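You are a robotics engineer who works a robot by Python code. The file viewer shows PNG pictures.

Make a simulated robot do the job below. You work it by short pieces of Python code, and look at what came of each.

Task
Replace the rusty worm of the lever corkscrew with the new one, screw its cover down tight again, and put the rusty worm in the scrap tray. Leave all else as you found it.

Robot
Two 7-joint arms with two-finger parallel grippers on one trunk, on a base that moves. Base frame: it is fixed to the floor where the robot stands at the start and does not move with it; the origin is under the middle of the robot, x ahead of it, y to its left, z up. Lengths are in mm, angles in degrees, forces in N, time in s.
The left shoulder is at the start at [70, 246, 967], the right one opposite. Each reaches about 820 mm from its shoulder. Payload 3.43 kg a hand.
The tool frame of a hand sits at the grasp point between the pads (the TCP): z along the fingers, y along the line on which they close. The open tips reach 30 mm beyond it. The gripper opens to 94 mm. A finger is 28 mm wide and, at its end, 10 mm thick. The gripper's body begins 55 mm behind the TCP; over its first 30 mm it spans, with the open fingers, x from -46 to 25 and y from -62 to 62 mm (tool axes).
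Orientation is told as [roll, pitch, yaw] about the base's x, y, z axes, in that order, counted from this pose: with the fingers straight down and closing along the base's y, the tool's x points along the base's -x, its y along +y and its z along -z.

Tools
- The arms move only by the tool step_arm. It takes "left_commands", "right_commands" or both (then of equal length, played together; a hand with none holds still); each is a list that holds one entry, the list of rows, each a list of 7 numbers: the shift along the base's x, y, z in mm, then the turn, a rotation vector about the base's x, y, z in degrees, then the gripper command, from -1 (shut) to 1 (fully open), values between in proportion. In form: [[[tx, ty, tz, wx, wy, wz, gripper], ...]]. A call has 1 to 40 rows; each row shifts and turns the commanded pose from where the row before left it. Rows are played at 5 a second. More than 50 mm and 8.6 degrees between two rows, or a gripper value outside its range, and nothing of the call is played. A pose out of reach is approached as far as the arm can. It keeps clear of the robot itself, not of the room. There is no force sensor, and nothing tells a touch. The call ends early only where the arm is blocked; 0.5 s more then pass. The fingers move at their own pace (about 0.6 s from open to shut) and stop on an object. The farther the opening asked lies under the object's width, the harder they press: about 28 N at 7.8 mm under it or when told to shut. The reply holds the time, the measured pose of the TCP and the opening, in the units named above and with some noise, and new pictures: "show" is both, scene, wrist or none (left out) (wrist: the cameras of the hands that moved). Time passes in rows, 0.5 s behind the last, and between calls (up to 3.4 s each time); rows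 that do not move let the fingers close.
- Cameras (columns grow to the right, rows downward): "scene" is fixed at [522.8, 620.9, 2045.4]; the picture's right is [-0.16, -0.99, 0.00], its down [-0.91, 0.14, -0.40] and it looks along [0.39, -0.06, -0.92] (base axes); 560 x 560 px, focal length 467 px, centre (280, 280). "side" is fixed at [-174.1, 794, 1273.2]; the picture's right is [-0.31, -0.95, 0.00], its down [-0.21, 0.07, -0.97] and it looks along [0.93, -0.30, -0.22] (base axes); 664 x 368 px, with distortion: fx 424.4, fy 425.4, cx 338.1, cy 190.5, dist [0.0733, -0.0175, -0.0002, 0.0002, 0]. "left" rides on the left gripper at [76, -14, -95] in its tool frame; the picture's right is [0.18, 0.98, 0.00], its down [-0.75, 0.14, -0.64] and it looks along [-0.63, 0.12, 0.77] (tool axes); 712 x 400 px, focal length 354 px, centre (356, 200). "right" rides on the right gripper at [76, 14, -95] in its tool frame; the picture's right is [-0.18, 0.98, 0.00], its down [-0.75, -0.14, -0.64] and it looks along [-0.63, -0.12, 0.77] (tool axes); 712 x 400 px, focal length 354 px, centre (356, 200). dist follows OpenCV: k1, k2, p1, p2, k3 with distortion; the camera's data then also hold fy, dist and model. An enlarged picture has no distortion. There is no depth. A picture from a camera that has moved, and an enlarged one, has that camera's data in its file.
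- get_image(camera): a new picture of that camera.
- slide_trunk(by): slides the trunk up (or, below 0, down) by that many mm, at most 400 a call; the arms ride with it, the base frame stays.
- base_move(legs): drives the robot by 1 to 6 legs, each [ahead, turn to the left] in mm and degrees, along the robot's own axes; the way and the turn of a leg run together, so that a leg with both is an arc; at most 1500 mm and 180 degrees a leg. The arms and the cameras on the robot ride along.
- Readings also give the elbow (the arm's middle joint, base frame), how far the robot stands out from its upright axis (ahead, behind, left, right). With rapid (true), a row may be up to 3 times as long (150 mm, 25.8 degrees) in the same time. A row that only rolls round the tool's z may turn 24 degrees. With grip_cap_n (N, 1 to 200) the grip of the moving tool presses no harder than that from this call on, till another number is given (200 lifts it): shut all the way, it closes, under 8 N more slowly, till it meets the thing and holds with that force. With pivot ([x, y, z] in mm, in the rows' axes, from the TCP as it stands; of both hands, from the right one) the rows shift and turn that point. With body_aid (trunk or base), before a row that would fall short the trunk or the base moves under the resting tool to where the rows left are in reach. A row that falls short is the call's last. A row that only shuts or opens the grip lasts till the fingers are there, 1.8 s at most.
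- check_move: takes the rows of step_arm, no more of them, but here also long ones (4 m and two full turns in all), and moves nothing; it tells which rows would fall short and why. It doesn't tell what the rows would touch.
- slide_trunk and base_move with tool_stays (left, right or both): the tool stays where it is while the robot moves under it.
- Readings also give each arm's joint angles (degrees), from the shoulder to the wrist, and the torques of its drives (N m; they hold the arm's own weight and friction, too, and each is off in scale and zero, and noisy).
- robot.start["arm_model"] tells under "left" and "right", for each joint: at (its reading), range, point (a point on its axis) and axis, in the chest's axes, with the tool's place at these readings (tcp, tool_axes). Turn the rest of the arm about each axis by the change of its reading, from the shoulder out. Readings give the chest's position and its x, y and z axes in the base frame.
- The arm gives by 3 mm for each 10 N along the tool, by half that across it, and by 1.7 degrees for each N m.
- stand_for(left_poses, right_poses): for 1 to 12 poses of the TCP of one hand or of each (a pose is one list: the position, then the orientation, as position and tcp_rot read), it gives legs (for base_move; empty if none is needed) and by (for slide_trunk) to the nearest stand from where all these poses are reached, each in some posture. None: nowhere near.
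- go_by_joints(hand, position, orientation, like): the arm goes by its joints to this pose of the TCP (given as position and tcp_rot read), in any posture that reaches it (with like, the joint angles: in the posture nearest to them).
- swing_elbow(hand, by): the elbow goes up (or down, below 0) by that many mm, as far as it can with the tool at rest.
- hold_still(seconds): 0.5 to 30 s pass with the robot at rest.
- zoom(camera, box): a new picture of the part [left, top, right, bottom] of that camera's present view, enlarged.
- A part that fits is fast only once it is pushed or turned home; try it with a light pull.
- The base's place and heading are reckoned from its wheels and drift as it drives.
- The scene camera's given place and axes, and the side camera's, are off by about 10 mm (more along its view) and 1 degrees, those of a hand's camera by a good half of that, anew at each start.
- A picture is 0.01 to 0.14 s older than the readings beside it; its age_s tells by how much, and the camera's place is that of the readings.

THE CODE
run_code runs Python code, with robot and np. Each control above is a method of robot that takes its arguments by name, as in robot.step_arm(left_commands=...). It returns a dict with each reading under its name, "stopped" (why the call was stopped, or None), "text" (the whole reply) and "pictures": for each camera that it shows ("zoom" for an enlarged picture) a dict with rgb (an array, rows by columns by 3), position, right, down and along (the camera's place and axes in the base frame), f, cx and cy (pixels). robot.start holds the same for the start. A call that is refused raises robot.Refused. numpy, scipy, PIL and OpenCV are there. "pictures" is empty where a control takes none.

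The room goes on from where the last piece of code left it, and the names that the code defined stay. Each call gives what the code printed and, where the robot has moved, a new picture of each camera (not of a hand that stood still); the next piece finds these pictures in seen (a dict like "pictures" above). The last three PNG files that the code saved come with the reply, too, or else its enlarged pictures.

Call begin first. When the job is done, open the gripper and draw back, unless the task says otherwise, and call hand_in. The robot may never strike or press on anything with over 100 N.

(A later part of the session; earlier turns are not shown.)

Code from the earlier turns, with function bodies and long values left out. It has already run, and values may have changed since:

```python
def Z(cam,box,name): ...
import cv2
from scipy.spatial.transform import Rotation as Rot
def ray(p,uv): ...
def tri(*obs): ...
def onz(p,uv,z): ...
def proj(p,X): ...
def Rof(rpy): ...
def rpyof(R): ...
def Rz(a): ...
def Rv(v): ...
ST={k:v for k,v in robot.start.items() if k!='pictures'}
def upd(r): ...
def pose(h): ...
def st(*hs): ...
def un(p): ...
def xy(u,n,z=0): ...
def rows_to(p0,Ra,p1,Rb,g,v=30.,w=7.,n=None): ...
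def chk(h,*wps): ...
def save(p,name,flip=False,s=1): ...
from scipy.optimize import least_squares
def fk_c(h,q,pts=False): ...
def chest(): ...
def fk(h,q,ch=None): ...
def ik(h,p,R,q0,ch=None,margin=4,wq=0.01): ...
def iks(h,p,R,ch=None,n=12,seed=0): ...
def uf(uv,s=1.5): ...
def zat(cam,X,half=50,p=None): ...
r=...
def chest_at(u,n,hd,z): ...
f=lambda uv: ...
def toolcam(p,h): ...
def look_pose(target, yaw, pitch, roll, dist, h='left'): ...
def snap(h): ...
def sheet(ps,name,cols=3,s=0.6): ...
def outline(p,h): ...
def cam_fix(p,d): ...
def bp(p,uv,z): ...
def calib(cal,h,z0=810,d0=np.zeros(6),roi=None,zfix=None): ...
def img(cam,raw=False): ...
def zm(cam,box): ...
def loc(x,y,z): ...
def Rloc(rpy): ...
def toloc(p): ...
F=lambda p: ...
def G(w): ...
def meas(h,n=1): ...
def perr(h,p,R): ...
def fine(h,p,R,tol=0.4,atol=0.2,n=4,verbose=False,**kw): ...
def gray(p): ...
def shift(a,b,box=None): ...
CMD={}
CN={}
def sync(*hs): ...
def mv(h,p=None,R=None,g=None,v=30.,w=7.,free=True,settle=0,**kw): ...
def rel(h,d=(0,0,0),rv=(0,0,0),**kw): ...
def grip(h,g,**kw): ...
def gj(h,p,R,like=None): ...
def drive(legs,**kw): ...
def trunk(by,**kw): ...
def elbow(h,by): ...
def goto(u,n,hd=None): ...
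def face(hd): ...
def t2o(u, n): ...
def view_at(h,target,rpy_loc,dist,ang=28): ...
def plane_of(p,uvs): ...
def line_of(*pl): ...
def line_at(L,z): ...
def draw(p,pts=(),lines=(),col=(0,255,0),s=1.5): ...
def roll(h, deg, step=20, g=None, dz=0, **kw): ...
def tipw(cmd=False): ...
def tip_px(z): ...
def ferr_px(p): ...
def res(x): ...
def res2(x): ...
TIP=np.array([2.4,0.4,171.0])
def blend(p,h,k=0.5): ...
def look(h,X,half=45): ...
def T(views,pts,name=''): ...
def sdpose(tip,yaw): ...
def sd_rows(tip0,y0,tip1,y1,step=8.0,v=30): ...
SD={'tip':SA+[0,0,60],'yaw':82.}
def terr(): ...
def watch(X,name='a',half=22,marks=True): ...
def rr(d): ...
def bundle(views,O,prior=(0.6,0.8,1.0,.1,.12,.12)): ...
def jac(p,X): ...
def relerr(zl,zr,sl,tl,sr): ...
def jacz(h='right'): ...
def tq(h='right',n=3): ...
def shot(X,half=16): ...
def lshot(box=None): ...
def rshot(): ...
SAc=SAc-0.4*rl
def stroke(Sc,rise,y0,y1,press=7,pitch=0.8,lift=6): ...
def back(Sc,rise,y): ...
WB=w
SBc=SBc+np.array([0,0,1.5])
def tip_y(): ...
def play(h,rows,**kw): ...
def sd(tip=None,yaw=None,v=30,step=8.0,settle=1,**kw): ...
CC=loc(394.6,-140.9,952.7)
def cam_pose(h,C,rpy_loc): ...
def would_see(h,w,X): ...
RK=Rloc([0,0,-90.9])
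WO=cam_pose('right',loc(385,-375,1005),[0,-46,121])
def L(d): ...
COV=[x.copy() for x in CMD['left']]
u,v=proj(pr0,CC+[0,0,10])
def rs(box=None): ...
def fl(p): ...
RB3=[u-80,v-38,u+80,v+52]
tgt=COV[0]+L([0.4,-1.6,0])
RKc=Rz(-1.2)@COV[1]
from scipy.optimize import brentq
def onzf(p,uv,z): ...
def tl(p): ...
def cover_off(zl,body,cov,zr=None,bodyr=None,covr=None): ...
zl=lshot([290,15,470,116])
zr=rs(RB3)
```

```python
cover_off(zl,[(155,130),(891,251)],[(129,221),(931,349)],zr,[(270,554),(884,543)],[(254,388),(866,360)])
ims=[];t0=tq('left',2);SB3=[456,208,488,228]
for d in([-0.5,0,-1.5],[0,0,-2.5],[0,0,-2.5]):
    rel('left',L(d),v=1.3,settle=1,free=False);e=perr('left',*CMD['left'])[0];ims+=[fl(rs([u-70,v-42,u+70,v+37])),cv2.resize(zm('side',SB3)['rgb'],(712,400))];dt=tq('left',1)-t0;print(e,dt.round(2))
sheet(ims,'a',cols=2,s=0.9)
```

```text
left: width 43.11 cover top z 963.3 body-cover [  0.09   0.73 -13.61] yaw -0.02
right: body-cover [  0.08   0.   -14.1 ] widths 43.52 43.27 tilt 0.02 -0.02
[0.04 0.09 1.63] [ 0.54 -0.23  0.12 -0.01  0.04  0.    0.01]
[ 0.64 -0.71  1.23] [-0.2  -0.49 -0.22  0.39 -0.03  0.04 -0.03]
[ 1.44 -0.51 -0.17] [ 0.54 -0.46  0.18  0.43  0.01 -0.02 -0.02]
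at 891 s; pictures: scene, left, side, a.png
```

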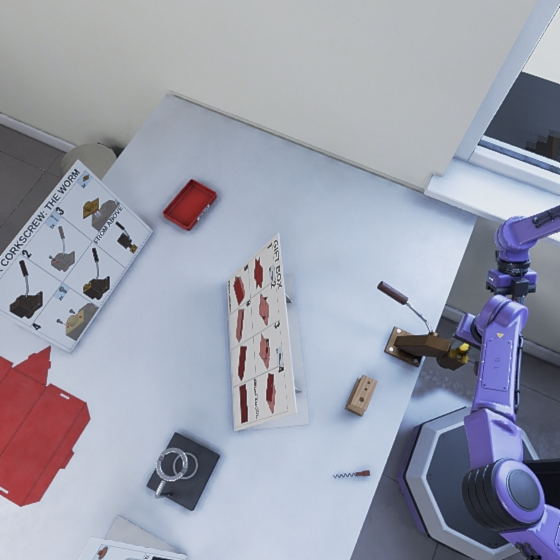

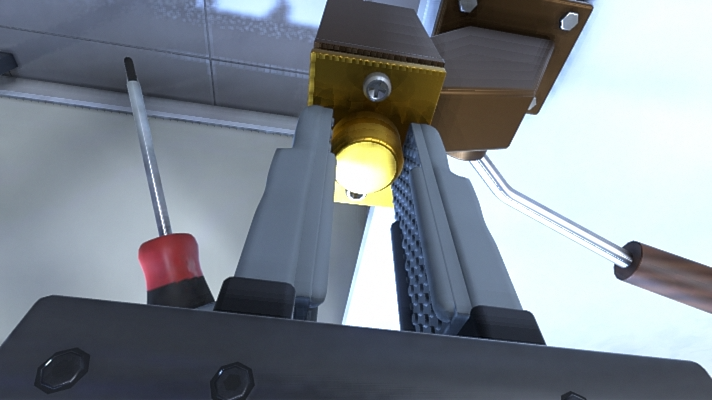

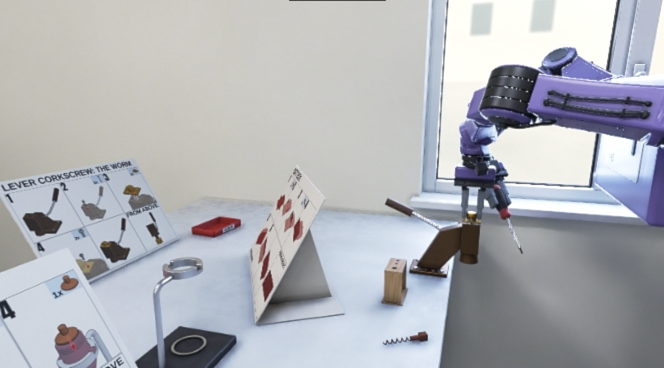

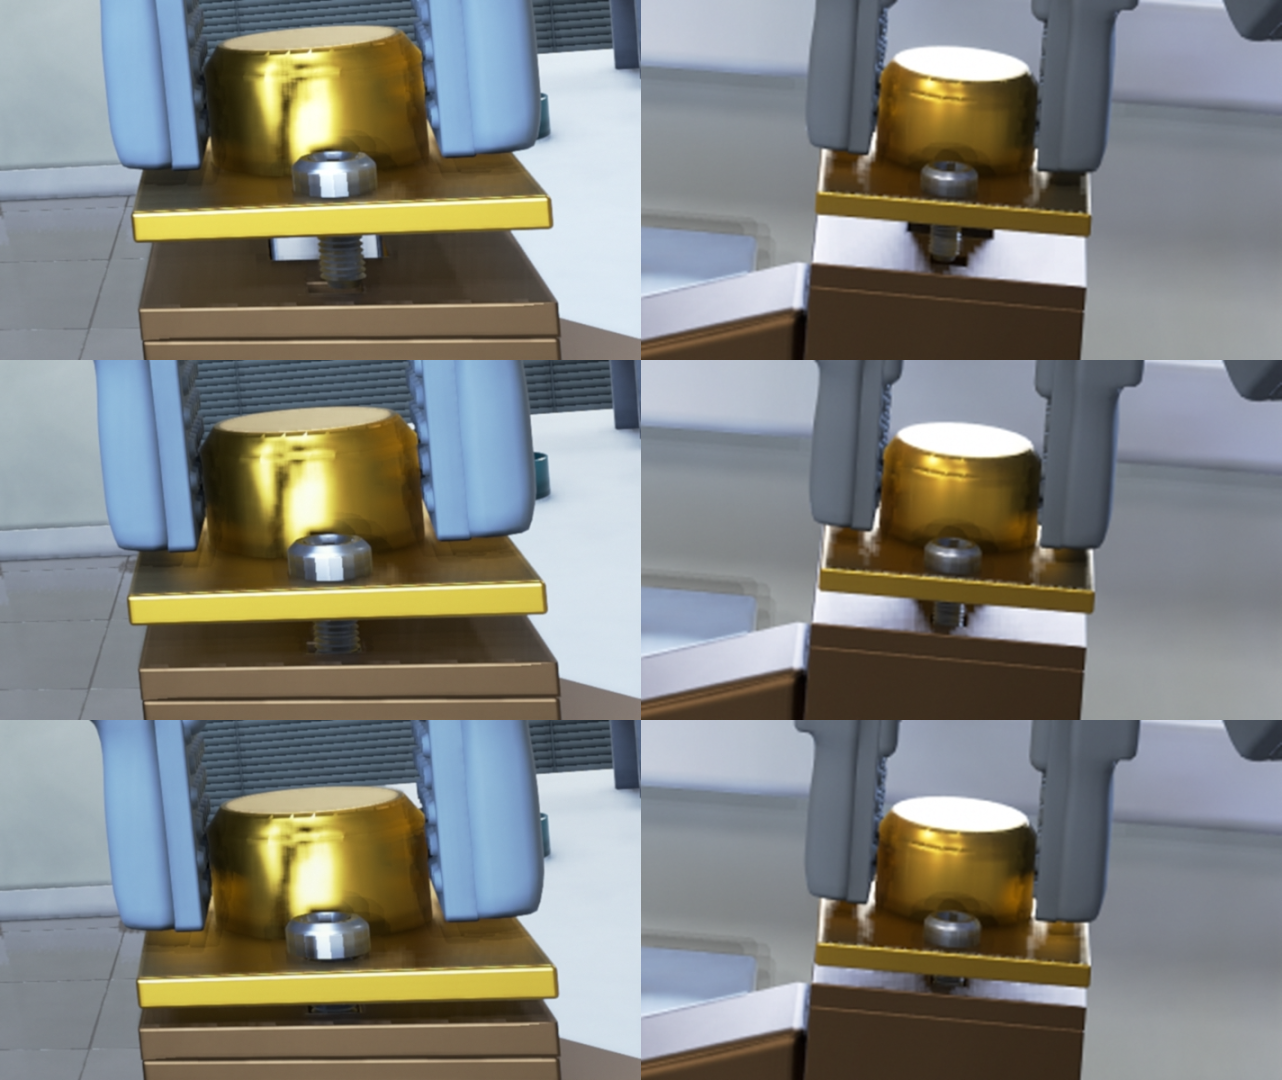

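```python
ims=[]
for d in([0,0.5,-1.5],[0,0,-1.5]):
    rel('left',L(d),v=1,settle=1,free=False);e=perr('left',*CMD['left'])[0];dt=tq('left',2)-t0;print(e,dt.round(2))
zl=lshot([290,15,470,116]);save(zl,'a',s=1.5);zr=rs(RB3);save(fl(zr),'b',s=1.5);save(zm('side',SB3),'c')
```

```text
[ 0.84  0.19 -0.37] [ 0.1  -0.86 -0.02  0.35  0.01  0.01  0.01]
[-0.06  0.69  0.43] [-0.05 -0.94 -0.28  0.12 -0.06  0.05  0.  ]
at 896 s; pictures: scene, side, a.png, b.png, c.png
```

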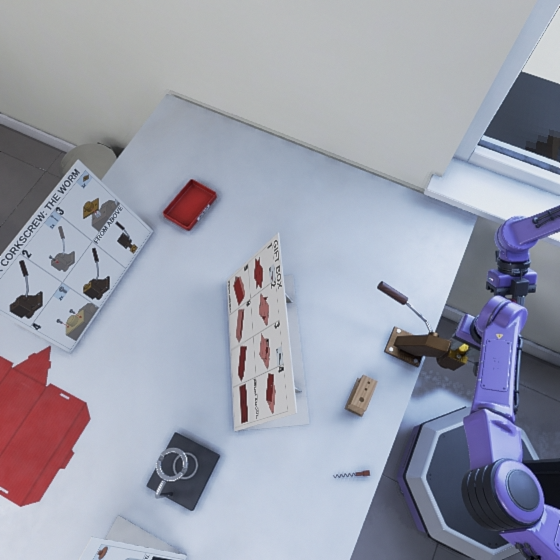

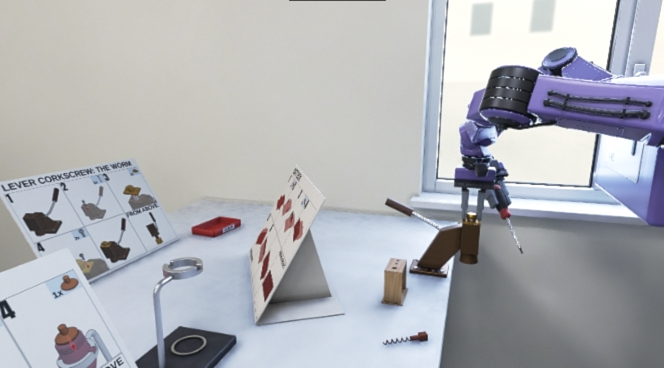

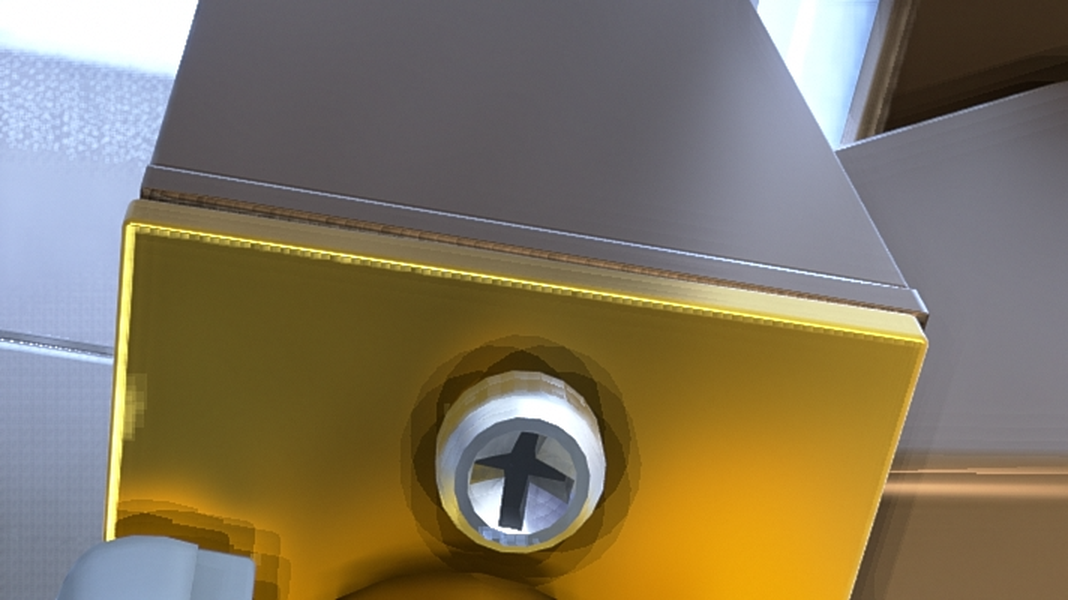

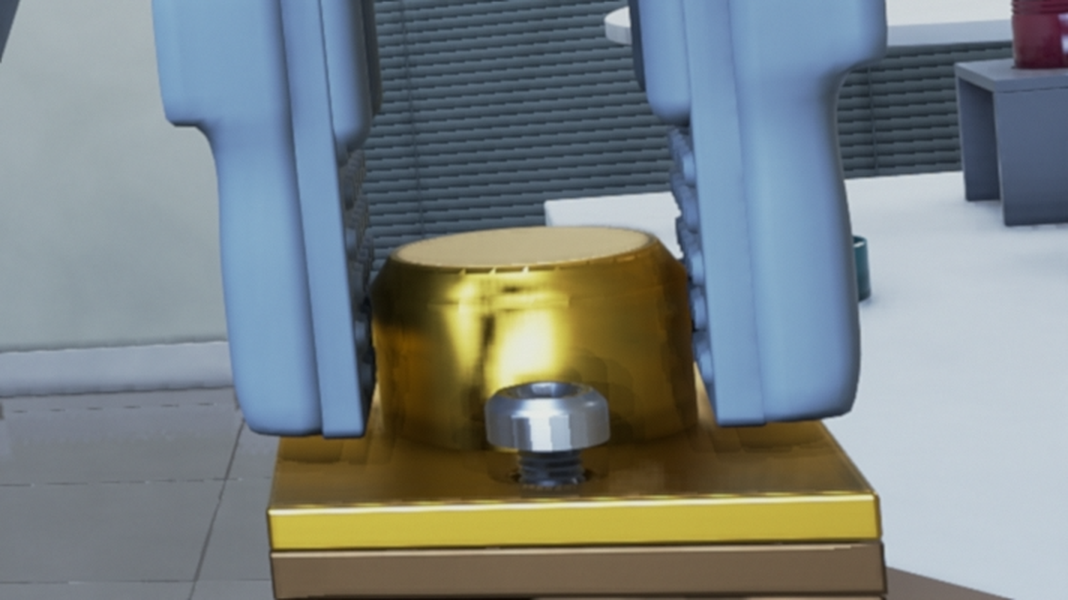

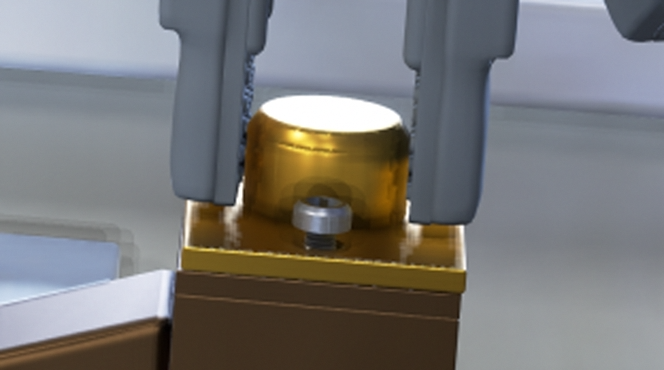

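```python
rel('left',L([0.2,0.5,-0.5]),v=1,settle=2,free=False);a=lshot([290,15,470,116])
play('left',[[0,0,0,0,0,0,G(w)] for w in(22,26,30,34,40,44,44)])
rel('left',[0,0,20],v=5);mv('left',CC+[0,0,85],RK,v=12,settle=1)
b=look('left',CC+[0,0,4],70);save(b,'b',s=1.5);zr=rs(RB3);sheet([a,fl(zr)],'a',cols=2,s=1)
```

```text
at 903 s; pictures: scene, left, side, b.png, a.png
```

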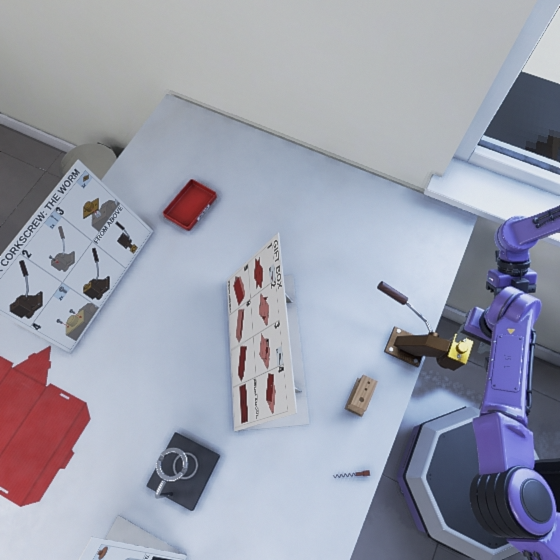

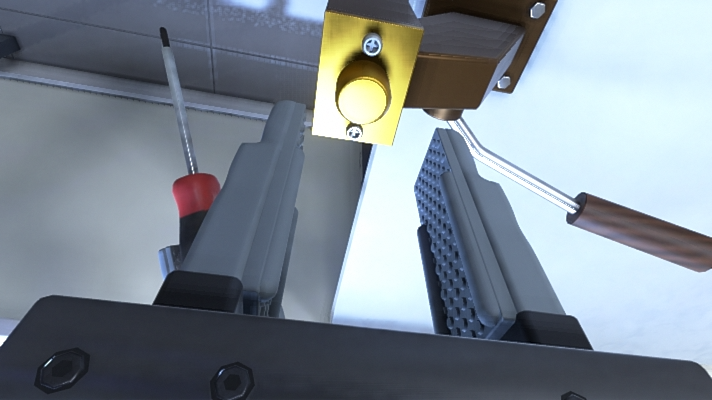

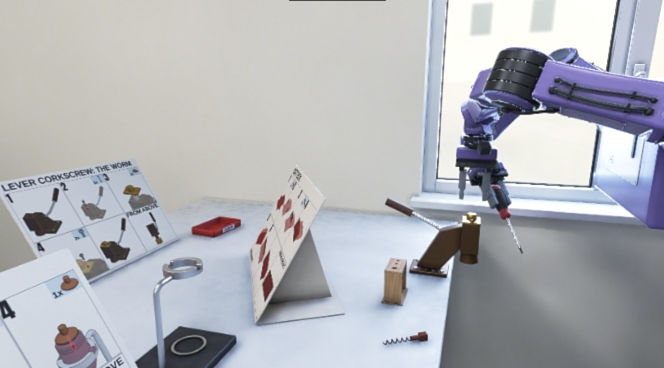

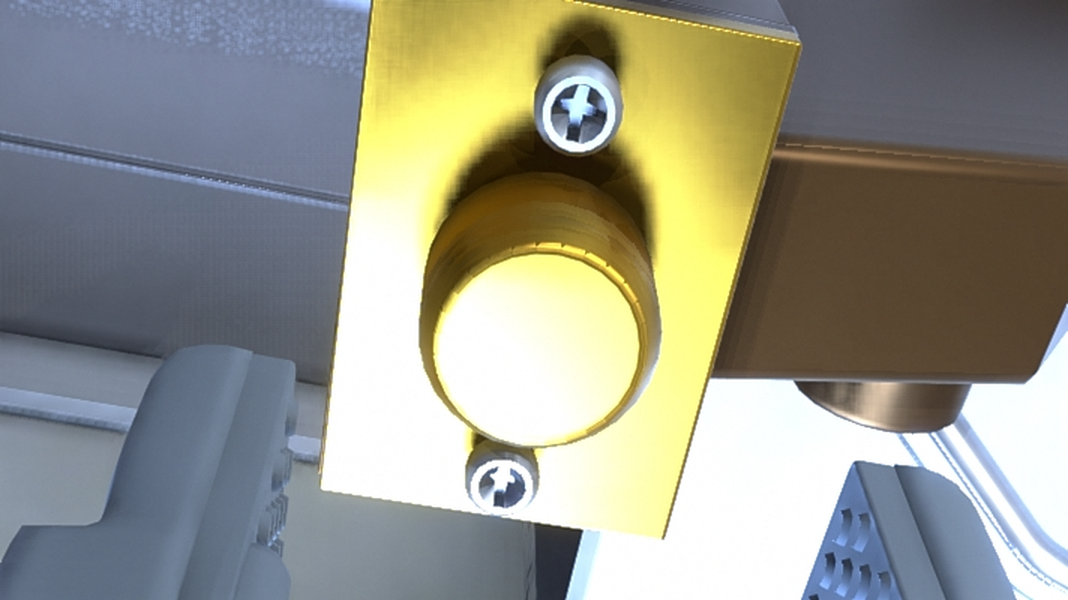

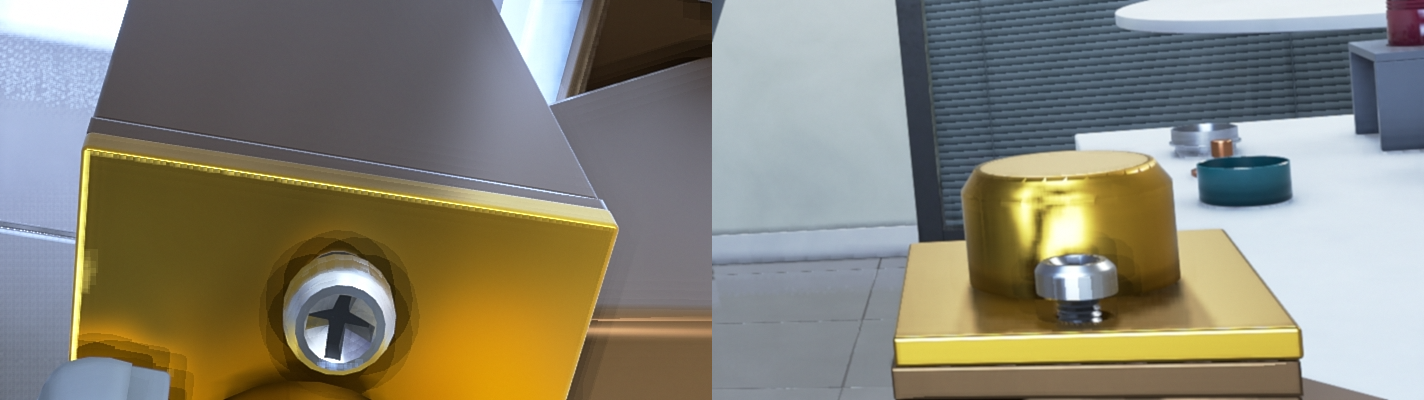

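```python
mv('left',loc(340,-100,1075),Rloc([0,-30,-40]),v=20,g=1)
mv('left',*WB,v=15,w=5,settle=1)
w0=(WO[0]+[0,0,130]+L([20,-50,0]),WO[1]);w1=sdpose(loc(394,-300,1020),120);print(chk('right',w0,w1,sdpose(SBc+[0,0,40],120),sdpose(SBc+[0,0,40],190),sdpose(SBc+[0,0,40],262)))
mv('right',*w0,v=20);mv('right',*w1,v=20);SD['tip']=loc(394,-300,1020);SD['yaw']=120;st()
sd(SBc+[0,0,45],v=20);print(terr().round(1));sd(yaw=262);print(terr().round(1));sd(SBc+[0,0,10],v=6);print(terr().round(1));st('right')
zl,zr=watch(SBc+[0,0,3],half=24,marks=False)
```

```text
every row is in reach
SHORT right [ -6.49  -9.44 -17.42] [ 1.84 11.33  0.28] ["right hand out of reach, approached as far as the arm can: row 6 (row 6: the arm would meet the robot's body; short by 10.0 mm and 5.0 degrees)", "right joints allow a turn about the tool's z of: [0.0, -40.0]"]
left [620.8, 21.7, 1016.8] [-0.2, -42.1, 23.1] open 94.1 q [128.1, -11.4, 66.0, 122.3, -100.4, -68.5, 140.5] elb [374.9, 188.7, 1379.5]
right [788.9, -40.3, 1173.6] [-0.1, -12.4, 171.1] open 29.9 q [169.9, -19.0, -26.6, 118.1, 55.4, -88.7, -132.2] elb [533.2, -135.4, 1485.6]
base [313.6, -146.8, 50.8] chest [311.7, -144.2, 1216.3] out [449.0, 272.0, 310.0, 422.0] t 911.1
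SHORT right [101.3 -95.3   0.1] [ 1.8 11.4  0.3] ["right hand out of reach, approached as far as the arm can: row 1 (row 1: the arm would meet the robot's body; short by 3.0 mm and 2.0 degrees)", "right joints allow a turn about the tool's z of: [0.0, -40.0]"]
Traceback (most recent call last):
  File "code112", line 6, in <module>
    sd(SBc+[0,0,45],v=20);print(terr().round(1));sd(yaw=262);print(terr().round(1));sd(SBc+[0,0,10],v=6);print(terr().round(1));st('right')
    ~~^^^^^^^^^^^^^^^^^^^
  File "code75", line 23, in sd
    if r.get('stopped'): raise RuntimeError('stopped')
                         ^^^^^^^^^^^^^^^^^^^^^^^^^^^^^
RuntimeError: stopped
at 912 s; pictures: scene, right, left, side
```

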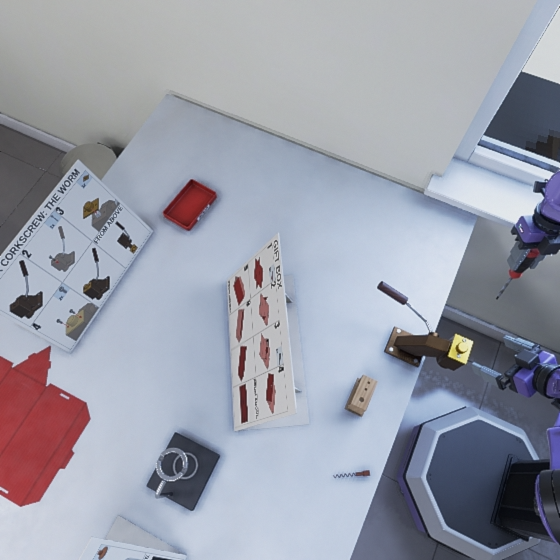

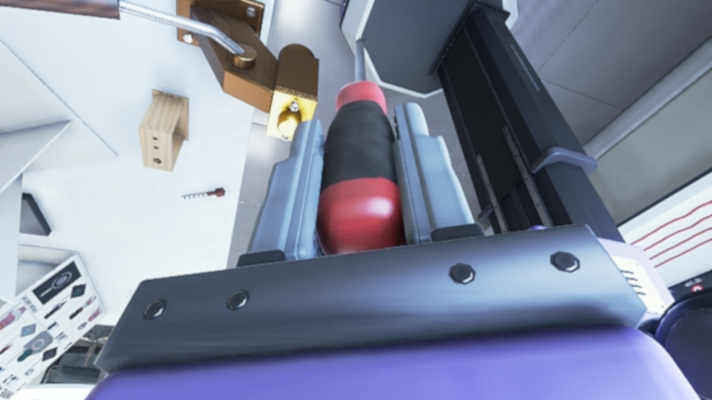

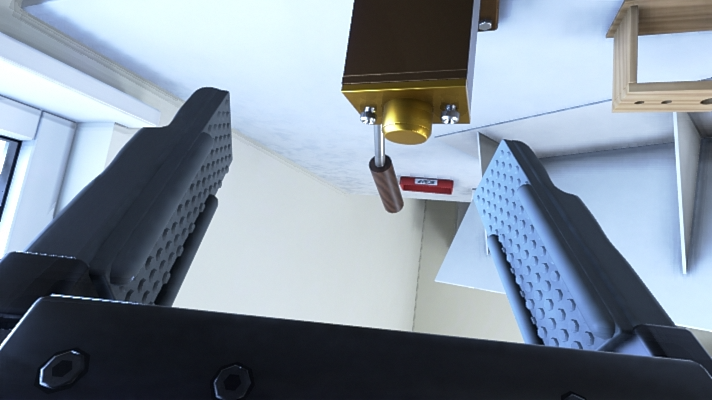

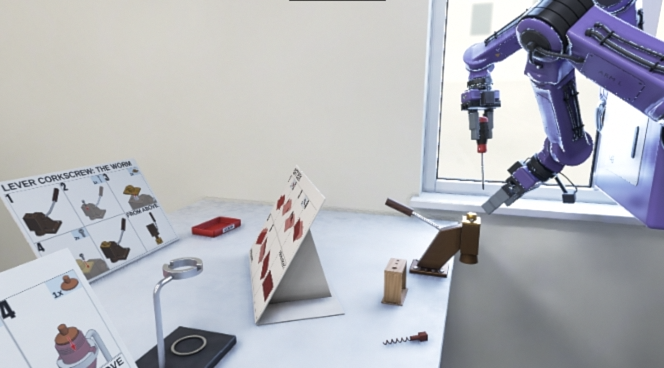

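```python
sync('right');st('right')
w=sdpose(loc(480,-320,1040),95);print(chk('right',w))
qt,e=ik('right',w[0],w[1],np.array([148,38,57,100,-18,-96,0.]));print(qt.round(),e)
q0=np.array(ST['right_joint angles'])
for t in np.linspace(0,1,7):
    p,R,P=fk('right',q0+(qt-q0)*t);print(toloc(p),toloc(p+R@TIP),toloc(P[3]))
```

```text
right [789.9, -39.8, 1173.7] [-0.1, -12.4, 171.1] open 29.9 q [169.8, -18.8, -26.6, 117.8, 55.3, -88.8, -132.1] elb [532.3, -135.1, 1483.6]
base [313.6, -146.8, 50.8] chest [311.9, -144.3, 1216.3] out [451.0, 272.0, 310.0, 422.0] t 911.8
every row is in reach
[ 146.   57.   49.   98.  -21. -117.  -24.] 0.0008921707263595707
[ 384.3 -301.5 1174. ] [ 367.3 -272.  1006.4] [ 145.8 -163.1 1485.6]
[ 370.3 -273.2 1142.1] [ 307.  -243.8  985.9] [ 168.6 -219.8 1489.2]
[ 368.  -253.7 1130.5] [ 281.  -237.1  984.1] [ 187.5 -277.  1480.6]
[ 381.6 -243.9 1133.2] [ 293.8 -242.   986.4] [ 200.2 -332.9 1460.9]
[ 409.8 -246.4 1148.4] [ 340.2 -251.8  992.3] [ 204.8 -385.6 1431.7]
[ 446.4 -268.5 1175.5] [ 408.1 -272.3 1008.9] [ 199.8 -433.3 1394.9]
[ 480.3 -320.2 1211. ] [ 480. -320. 1040.] [ 184.2 -474.1 1352.6]
at 912 s; pictures: scene, side
```

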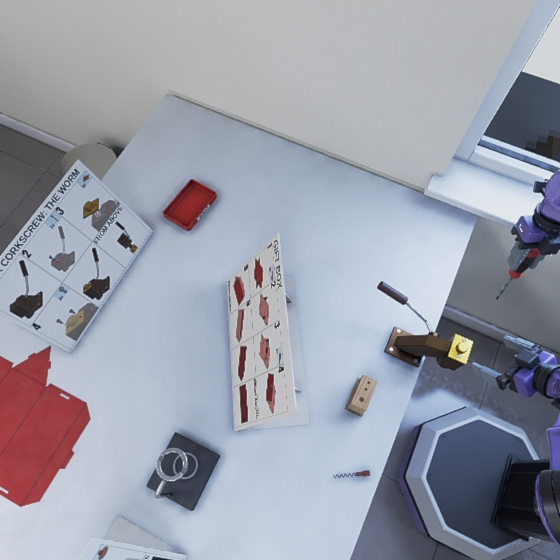

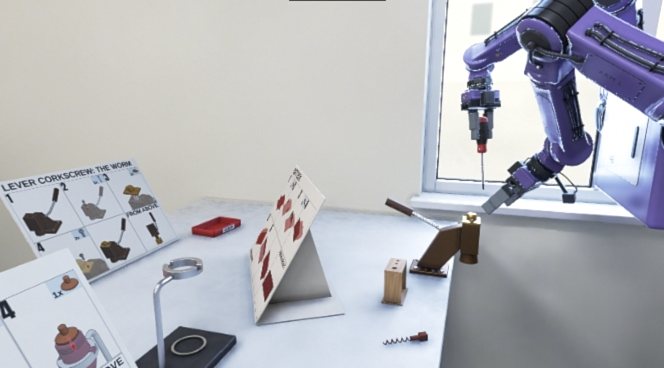

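```python
w=sdpose(loc(500,-340,1060),95);print(chk('right',w));mv('right',*w,v=15,w=5);st('right')
qt,e=ik('right',w[0],w[1],np.array([150,36,45,90,-10,-110,-20.]));print(qt.round(),e)
q0=np.array(ST['right_joint angles'])
for t in np.linspace(0,1,5):
    p,R,P=fk('right',q0+(qt-q0)*t);print(toloc(p),toloc(p+R@TIP),toloc(P[3]))
```

```text
every row is in reach
right [894.8, 27.5, 1233.0] [0.1, -0.4, 146.1] open 29.9 q [157.1, -13.8, -29.3, 89.4, 50.9, -92.5, -96.9] elb [588.7, -107.3, 1468.6]
base [313.6, -146.8, 50.8] chest [312.2, -144.2, 1216.8] out [551.0, 272.0, 310.0, 447.0] t 914.3
[ 150.   51.   41.   89.  -17. -116.  -32.] 0.0006214777597374178
[ 500.5 -339.5 1230.9] [ 499.8 -340.8 1059.9] [ 205.2 -189.2 1468.9]
[ 477.4 -317.2 1176.1] [ 432.7 -306.8 1011.4] [ 217.  -262.  1467.5]
[ 470.1 -300.6 1163.9] [ 411.4 -293.4 1003.4] [ 218.5 -333.1 1450.8]
[ 481.4 -303.8 1184.4] [ 439.8 -302.1 1018.6] [ 208.6 -399.  1420.4]
[ 500.3 -340.2 1231. ] [ 500. -340. 1060.] [ 187.  -456.1 1378. ]
at 914 s; pictures: scene, right, side
```

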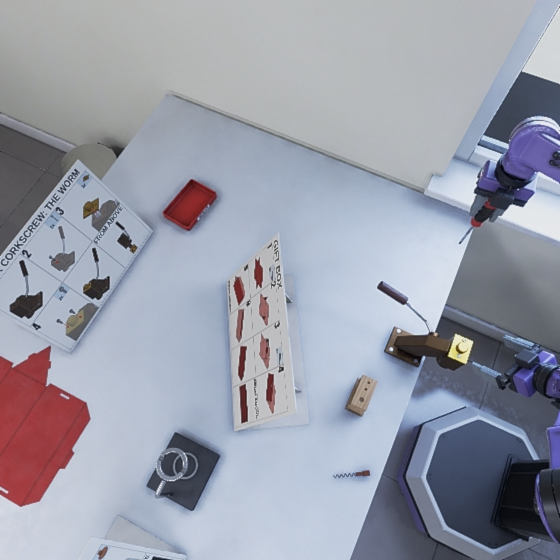

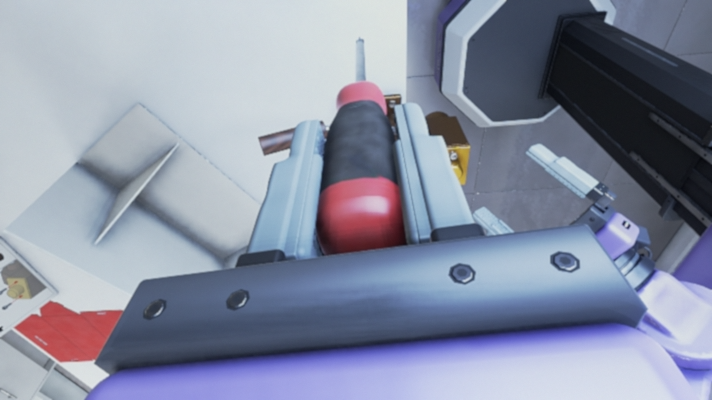

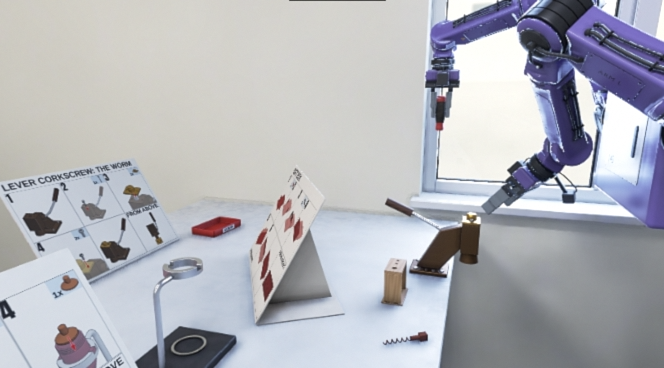

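```python
import inspect
print(SD, SAc, SBc, toloc(SAc), toloc(SBc))
print(ST.keys())
```

```text
{'tip': array([ 688.32440208,   55.35334791, 1002.6       ]), 'yaw': 120} [655.84597334  82.61635704 956.81722593] [688.32440208  55.35334791 957.6       ] [ 394.1 -120.2  956.8] [ 393.5 -162.6  957.6]
dict_keys(['stopped', 'text', 'time_s', 'left_position', 'left_tcp_rot', 'left_opening', 'left_joint angles', 'left_joint torques', 'left_elbow', 'right_position', 'right_tcp_rot', 'right_opening', 'right_joint angles', 'right_joint torques', 'right_elbow', 'trunk travel left (down, up)', 'robot x, y, heading', 'stands out', 'chest position', 'chest axes', 'arm_model', "left joints allow a turn about the tool's z of", "right joints allow a turn about the tool's z of", 'left hand out of reach, approached as far as the arm can', 'right hand out of reach, approached as far as the arm can'])
at 914 s; pictures: none, as the robot has not moved
```

```python
w=sdpose(loc(500,-340,1060),95)
print(toloc(pose('right')[0]),toloc(w[0]))
r=gj('right',*w,like=[150,51,41,89,-17,-116,-32])
print(r['stopped'],ST['right_joint angles'],ST['right_elbow'],ST['stands out'],ST['chest position'],ST['right_opening'])
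SD['tip']=loc(500,-340,1060); SD['yaw']=95
print(terr())
print(r['text'])
```

```text
[ 502.4 -340.2 1233. ] [ 500.2 -340.2 1231. ]
Traceback (most recent call last):
  File "code116", line 3, in <module>
    r=gj('right',*w,like=[150,51,41,89,-17,-116,-32])
  File "code36", line 38, in gj
    r=upd(robot.go_by_joints(hand=h,position=[float(x) for x in p],orientation=[float(x) for x in o],**kw));sync(h);return r
          ~~~~~~~~~~~~~~~~~~^^^^^^^^^^^^^^^^^^^^^^^^^^^^^^^^^^^^^^^^^^^^^^^^^^^^^^^^^^^^^^^^^^^^^^^^^^^^^^
Refused: it found no way there; nothing moved
at 914 s; pictures: scene, side
```

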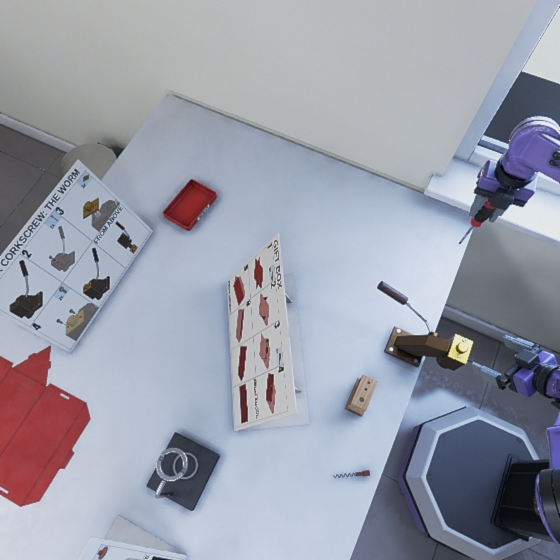

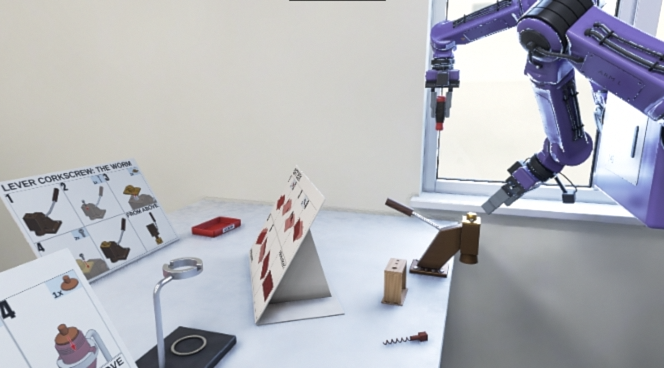

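```python
print(ST['right_joint angles'],toloc(ST['right_elbow']),ST['stands out'],ST['chest position'])
print([ (j['range']) for j in robot.start['arm_model']['right']['joints']] if 'joints' in robot.start['arm_model']['right'] else robot.start['arm_model']['right'])
```

```text
[157.1, -13.8, -29.3, 89.4, 50.9, -92.5, -96.9] [ 204.5 -188.2 1468.6] [551.0, 272.0, 310.0, 447.0] [312.2, -144.2, 1216.8]
{'at': [133.65, -8.98, 23.24, 19.89, 49.99, -149.95, 79.51], 'range': [[-66.0, 170.0], [-23.0, 147.0], [-147.0, 147.0], [2.0, 144.0], [-164.0, 164.0], [-164.0, 164.0], [-172.0, 172.0]], 'point': [[69.8, -177.1, 0.1], [69.8, -246.3, 0.1], [131.9, -232.8, 59.3], [294.2, -189.6, 176.5], [378.4, -169.0, 246.0], [576.9, -105.5, 337.1], [577.0, -105.5, 282.1]], 'axis': [[0.0, -1.0, -0.0001], [0.6904, 0.0, -0.7235], [0.7146, 0.156, 0.6819], [-0.3762, 0.9076, 0.1866], [0.8726, 0.2793, 0.4006], [0.8525, -0.1575, -0.4985], [0.002, 0.0, -1.0]], 'slides': [False, False, False, False, False, False, False], 'tcp': [577.3, -105.5, 147.1], 'tool_axes': [[-1.0, -0.0002, -0.002], [-0.0002, 1.0, 0.0], [0.002, 0.0, -1.0]]}
at 914 s; pictures: none, as the robot has not moved
```

```python
q0=np.array(ST['right_joint angles'])
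def manifold(p,R,q0,j2s):
    out=[];q=q0.copy()
    for j2 in j2s:
        def f_(x):
            qq=np.r_[x[0],j2,x[1:]];a,B,_=fk('right',qq);return np.r_[a-p,4*Rot.from_matrix(B@R.T).as_rotvec(degrees=True)]
        s=least_squares(f_,np.r_[q[0],q[2:]]);q=np.r_[s.x[0],j2,s.x[1:]]
        print(q.round(0),round(np.linalg.norm(s.fun),1),toloc(fk('right',q)[2][3]))
manifold(*w,q0,range(-14,70,8))
print(chk('right',sdpose(loc(560,-330,1060),95)))
print(chk('right',sdpose(SBc+[0,0,40],95)))
```

```text
[157. -14. -30.  89.  52. -93. -97.] 0.0 [ 206.1 -188.5 1468.3]
[161.  -6. -21.  89.  40. -90. -91.] 0.0 [ 191.9 -224.6 1480.6]
[163.   2. -14.  89.  29. -88. -84.] 0.0 [ 181.1 -261.3 1485.4]
[165.  10.  -7.  89.  19. -89. -76.] 0.0 [ 173.5 -297.8 1483.5]
[165.  18.   0.  89.  10. -90. -69.] 0.0 [ 169.1 -333.4 1475.4]
[165.  26.   8.  89.   1. -94. -60.] 0.0 [ 167.9 -367.4 1461.5]
[163.  34.  16.  89.  -6. -99. -52.] 0.0 [ 169.9 -399.2 1441.7]
[ 159.   42.   26.   89.  -12. -105.  -43.] 0.0 [ 175.5 -428.2 1415.8]
[ 152.   50.   39.   89.  -17. -114.  -34.] 0.0 [ 185.6 -453.7 1382.1]
[ 134.   58.   65.   89.  -20. -130.  -19.] 0.0 [ 205.2 -475.3 1330.3]
[ 116.   66.   90.   96.  -23. -139.   -9.] 23.4 [ 200.1 -496.4 1280. ]
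every row is in reach
every row is in reach
at 914 s; pictures: scene, side
```

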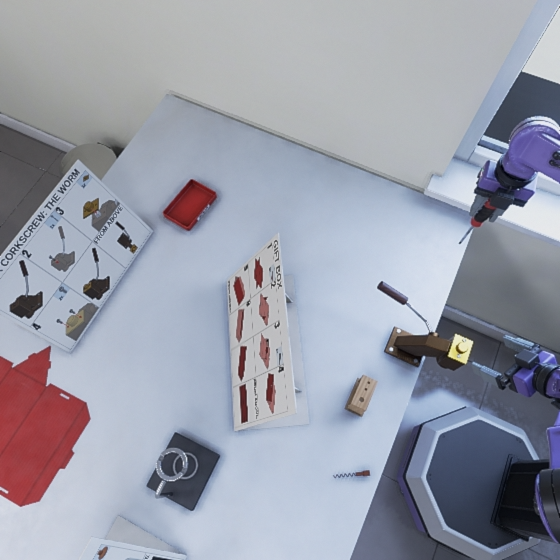

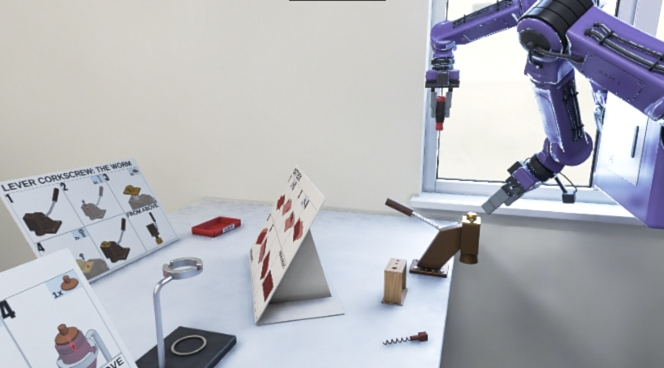

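```python
for lk in ([163,2,-14,89,29,-88,-84],[165,18,0,89,10,-90,-69],[163,34,16,89,-6,-99,-52],[156,46,32,89,-15,-109,-38]):
    try:
        r=gj('right',*w,like=lk);print(r['stopped'],ST['right_joint angles'],toloc(ST['right_elbow']),ST['stands out'],ST['chest position'],ST['right_opening'])
    except robot.Refused as e:
        print('refused',lk,e)
```

```text
None [162.6, -0.2, -15.9, 89.2, 32.0, -88.7, -85.9] [ 183.8 -248.7 1484.3] [551.0, 272.0, 310.0, 449.0] [312.1, -144.3, 1216.3] 29.9
None [165.2, 18.1, 0.2, 89.3, 9.9, -90.5, -68.8] [ 166.7 -331.4 1473.8] [556.0, 272.0, 310.0, 449.0] [311.9, -144.3, 1216.5] 29.9
None [163.2, 33.0, 14.6, 89.4, -4.7, -98.0, -53.4] [ 170.5 -398.1 1443.8] [560.0, 272.0, 311.0, 469.0] [311.6, -144.0, 1215.9] 29.9
None [154.9, 46.4, 33.3, 89.1, -14.7, -110.7, -37.7] [ 185.4 -442.1 1397.7] [562.0, 272.0, 310.0, 522.0] [312.7, -143.5, 1217.3] 29.9
at 919 s; pictures: scene, side
```

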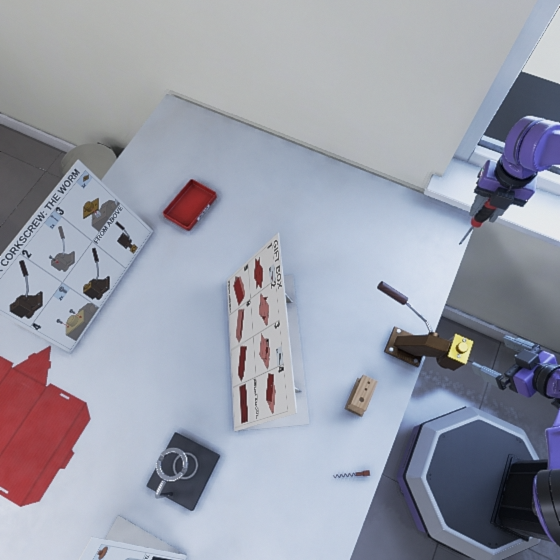

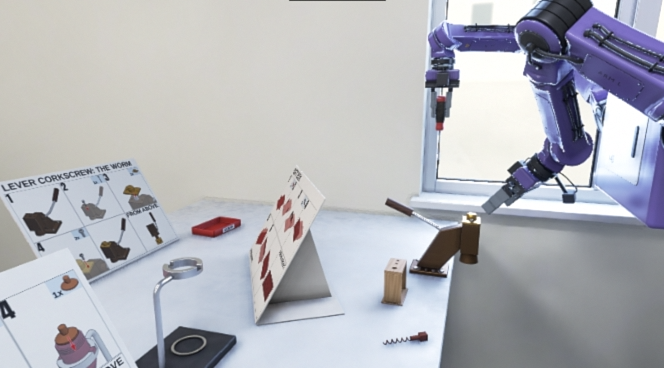

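```python
def resync(h,n=6):
    P=[];Rs=[]
    for i in range(n):
        upd(robot.hold_still(seconds=0.5));p,R=pose(h);P.append(p);Rs.append(R)
    CMD[h]=[np.mean(P,0),Rot.from_matrix(np.array(Rs)).mean().as_matrix()];CN[h]=8
resync('right')
SD['tip']=loc(500,-340,1060); SD['yaw']=95
sd(SBc+[0,0,100],82,v=25);print(terr(),ST['right_joint angles'],toloc(ST['right_elbow']))
sd(SBc+[0,0,25],82,v=15);print(terr(),ST['right_joint angles'],toloc(ST['right_elbow']),ST['stands out'])
print(ST["right joints allow a turn about the tool's z of"])
zl,zr=watch(SBc+[0,0,8],half=40)
```

```text
[ 1.07628968 -0.39691824  1.58339828] [157.1, 42.3, 50.8, 114.3, -11.4, -103.1, 3.1] [ 177.  -418.6 1421.6]
[ 0.09744998 -1.08977366  0.98296065] [150.6, 44.7, 48.2, 122.1, -25.1, -91.3, 2.2] [ 196.1 -433.6 1403.5] [449.0, 272.0, 310.0, 511.0]
[190.0, -230.0]
at 927 s; pictures: scene, right, side, a.png
```

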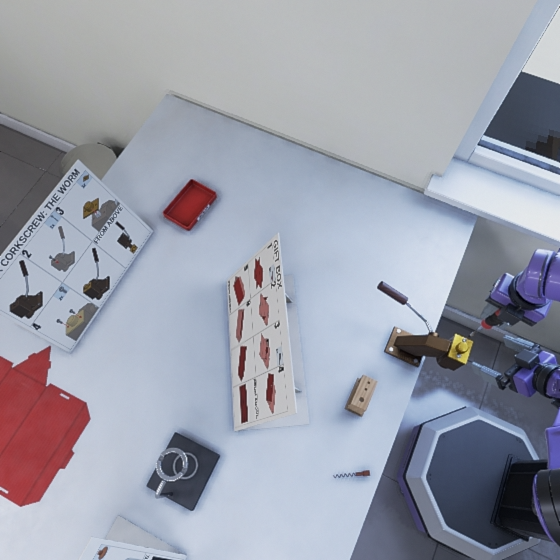

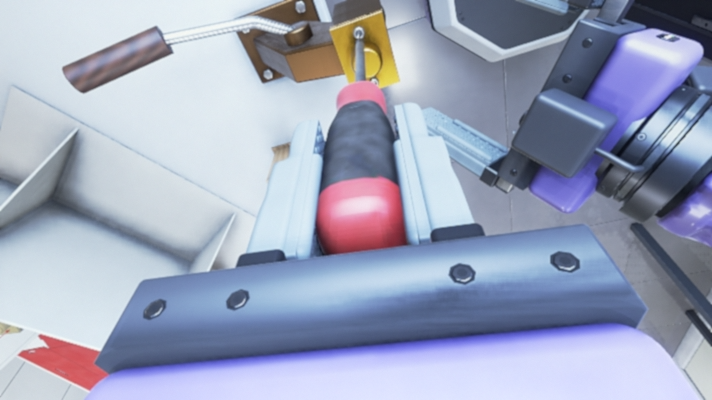

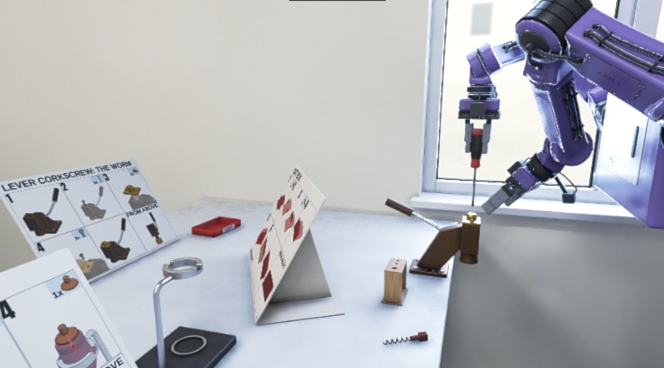

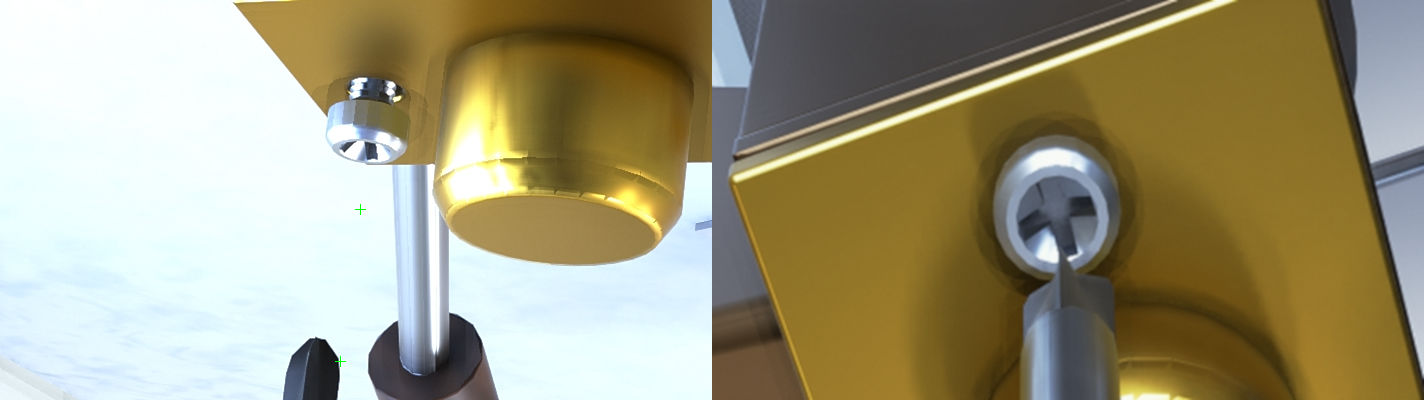

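```python
sd(SBc+[0,0,15],262,step=8.3);print(terr(),ST['right_joint angles'])
sd(SBc+[0,0,7],262,v=3);print(terr())
zl,zr=watch(SBc+[0,0,4],half=20)
print(proj(zl,SD['tip']),proj(zl,SBc+[0,0,3.1]),proj(zr,tipw()),proj(zr,SBc+[0,0,3.1]))
```

```text
[1.33431607 0.77604472 0.28272152] [112.6, 53.6, 87.0, 122.2, -30.3, -118.8, -152.6]
[ 1.46675479 -0.01940661  0.48272152]
[356.60495372 270.71721821] [365.47702009 201.79391528] [363.49231764 274.69916702] [341.87055482 261.29716723]
at 934 s; pictures: scene, right, side, a.png
```

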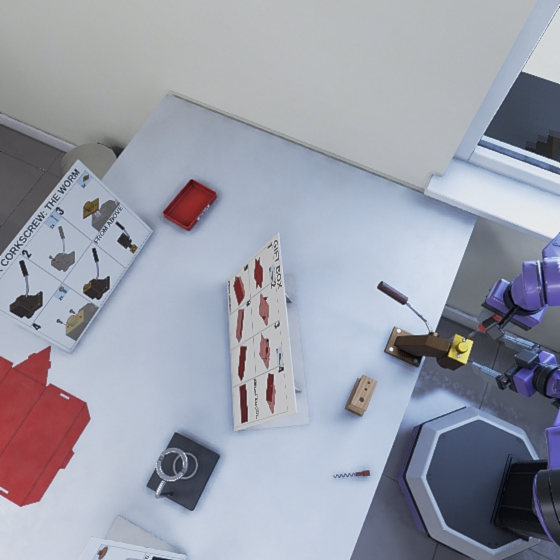

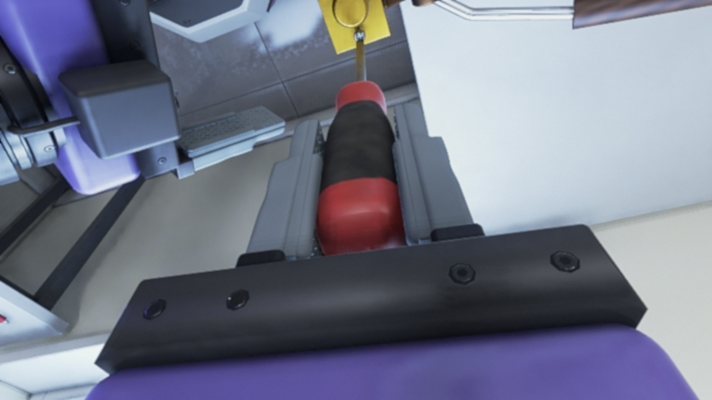

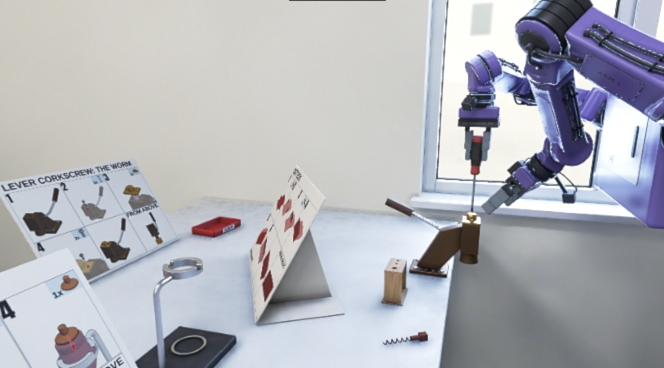

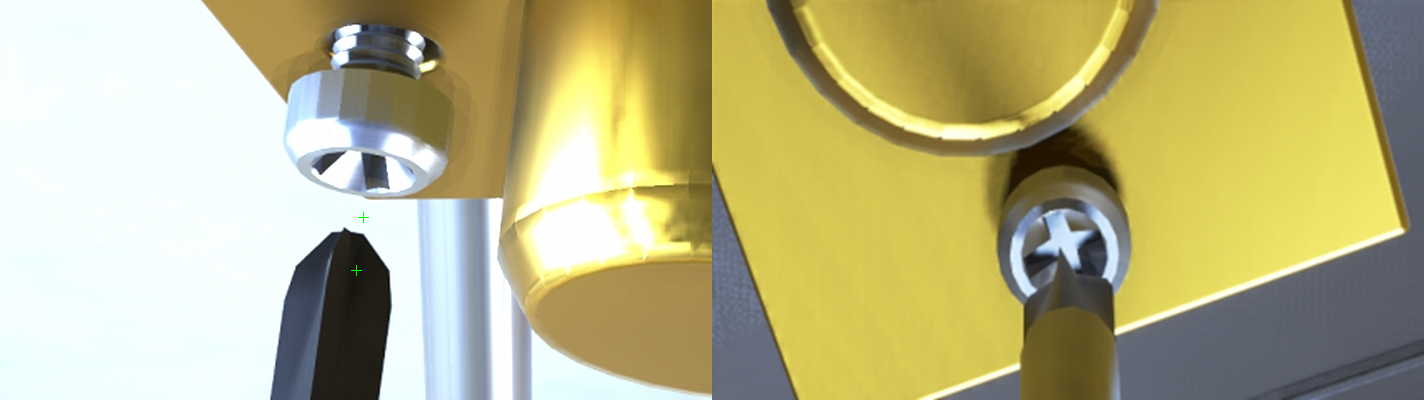

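```python
u_,v_=proj(img('left'),SBc+[0,0,1]);LBOX=[u_-40,v_-25,u_+40,v_+20]
riseB=3.3
riseB,pics=stroke(SBc,riseB,262,-98,press=7)
print(riseB,[type(p) for p in pics])
save(np.hstack([p['rgb'] if isinstance(p,dict) else p for p in pics]),'a')
```

```text
seat [ 1.2 -0.6  5.2] end [1.4 0.4 3.9] [ 7.82 -0.33  0.13 -3.43 -0.02  0.24 -0.01] 29.9
2.5 [<class 'dict'>, <class 'dict'>, <class 'dict'>]
at 949 s; pictures: scene, side
```

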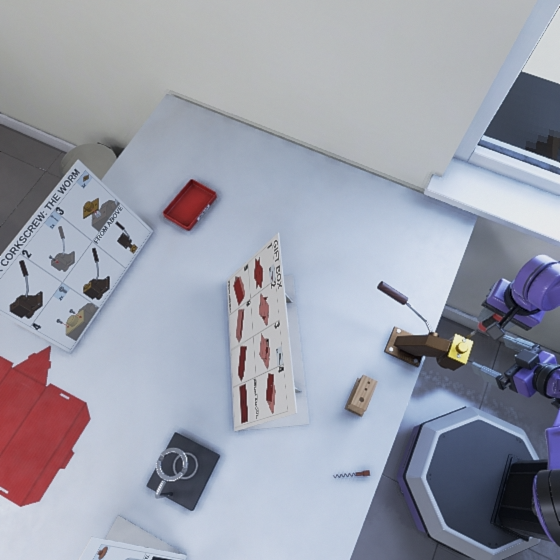

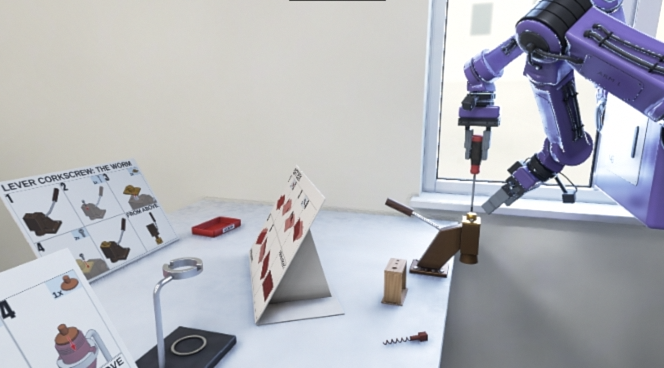

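```python
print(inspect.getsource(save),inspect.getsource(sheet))
def trio(pics,name='a',x0=200,x1=560):
    save(np.hstack([p['rgb'][:,x0:x1] for p in pics]),name)
trio(pics)
```

```text
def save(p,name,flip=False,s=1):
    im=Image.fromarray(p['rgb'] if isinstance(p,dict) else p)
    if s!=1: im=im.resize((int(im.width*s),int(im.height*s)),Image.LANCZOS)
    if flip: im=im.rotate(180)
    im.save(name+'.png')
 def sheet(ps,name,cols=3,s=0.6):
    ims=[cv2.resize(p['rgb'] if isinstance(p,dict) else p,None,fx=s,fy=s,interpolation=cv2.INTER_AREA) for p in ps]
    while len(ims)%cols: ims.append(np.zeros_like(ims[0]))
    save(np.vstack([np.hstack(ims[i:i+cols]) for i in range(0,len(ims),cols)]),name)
at 949 s; pictures: a.png
```

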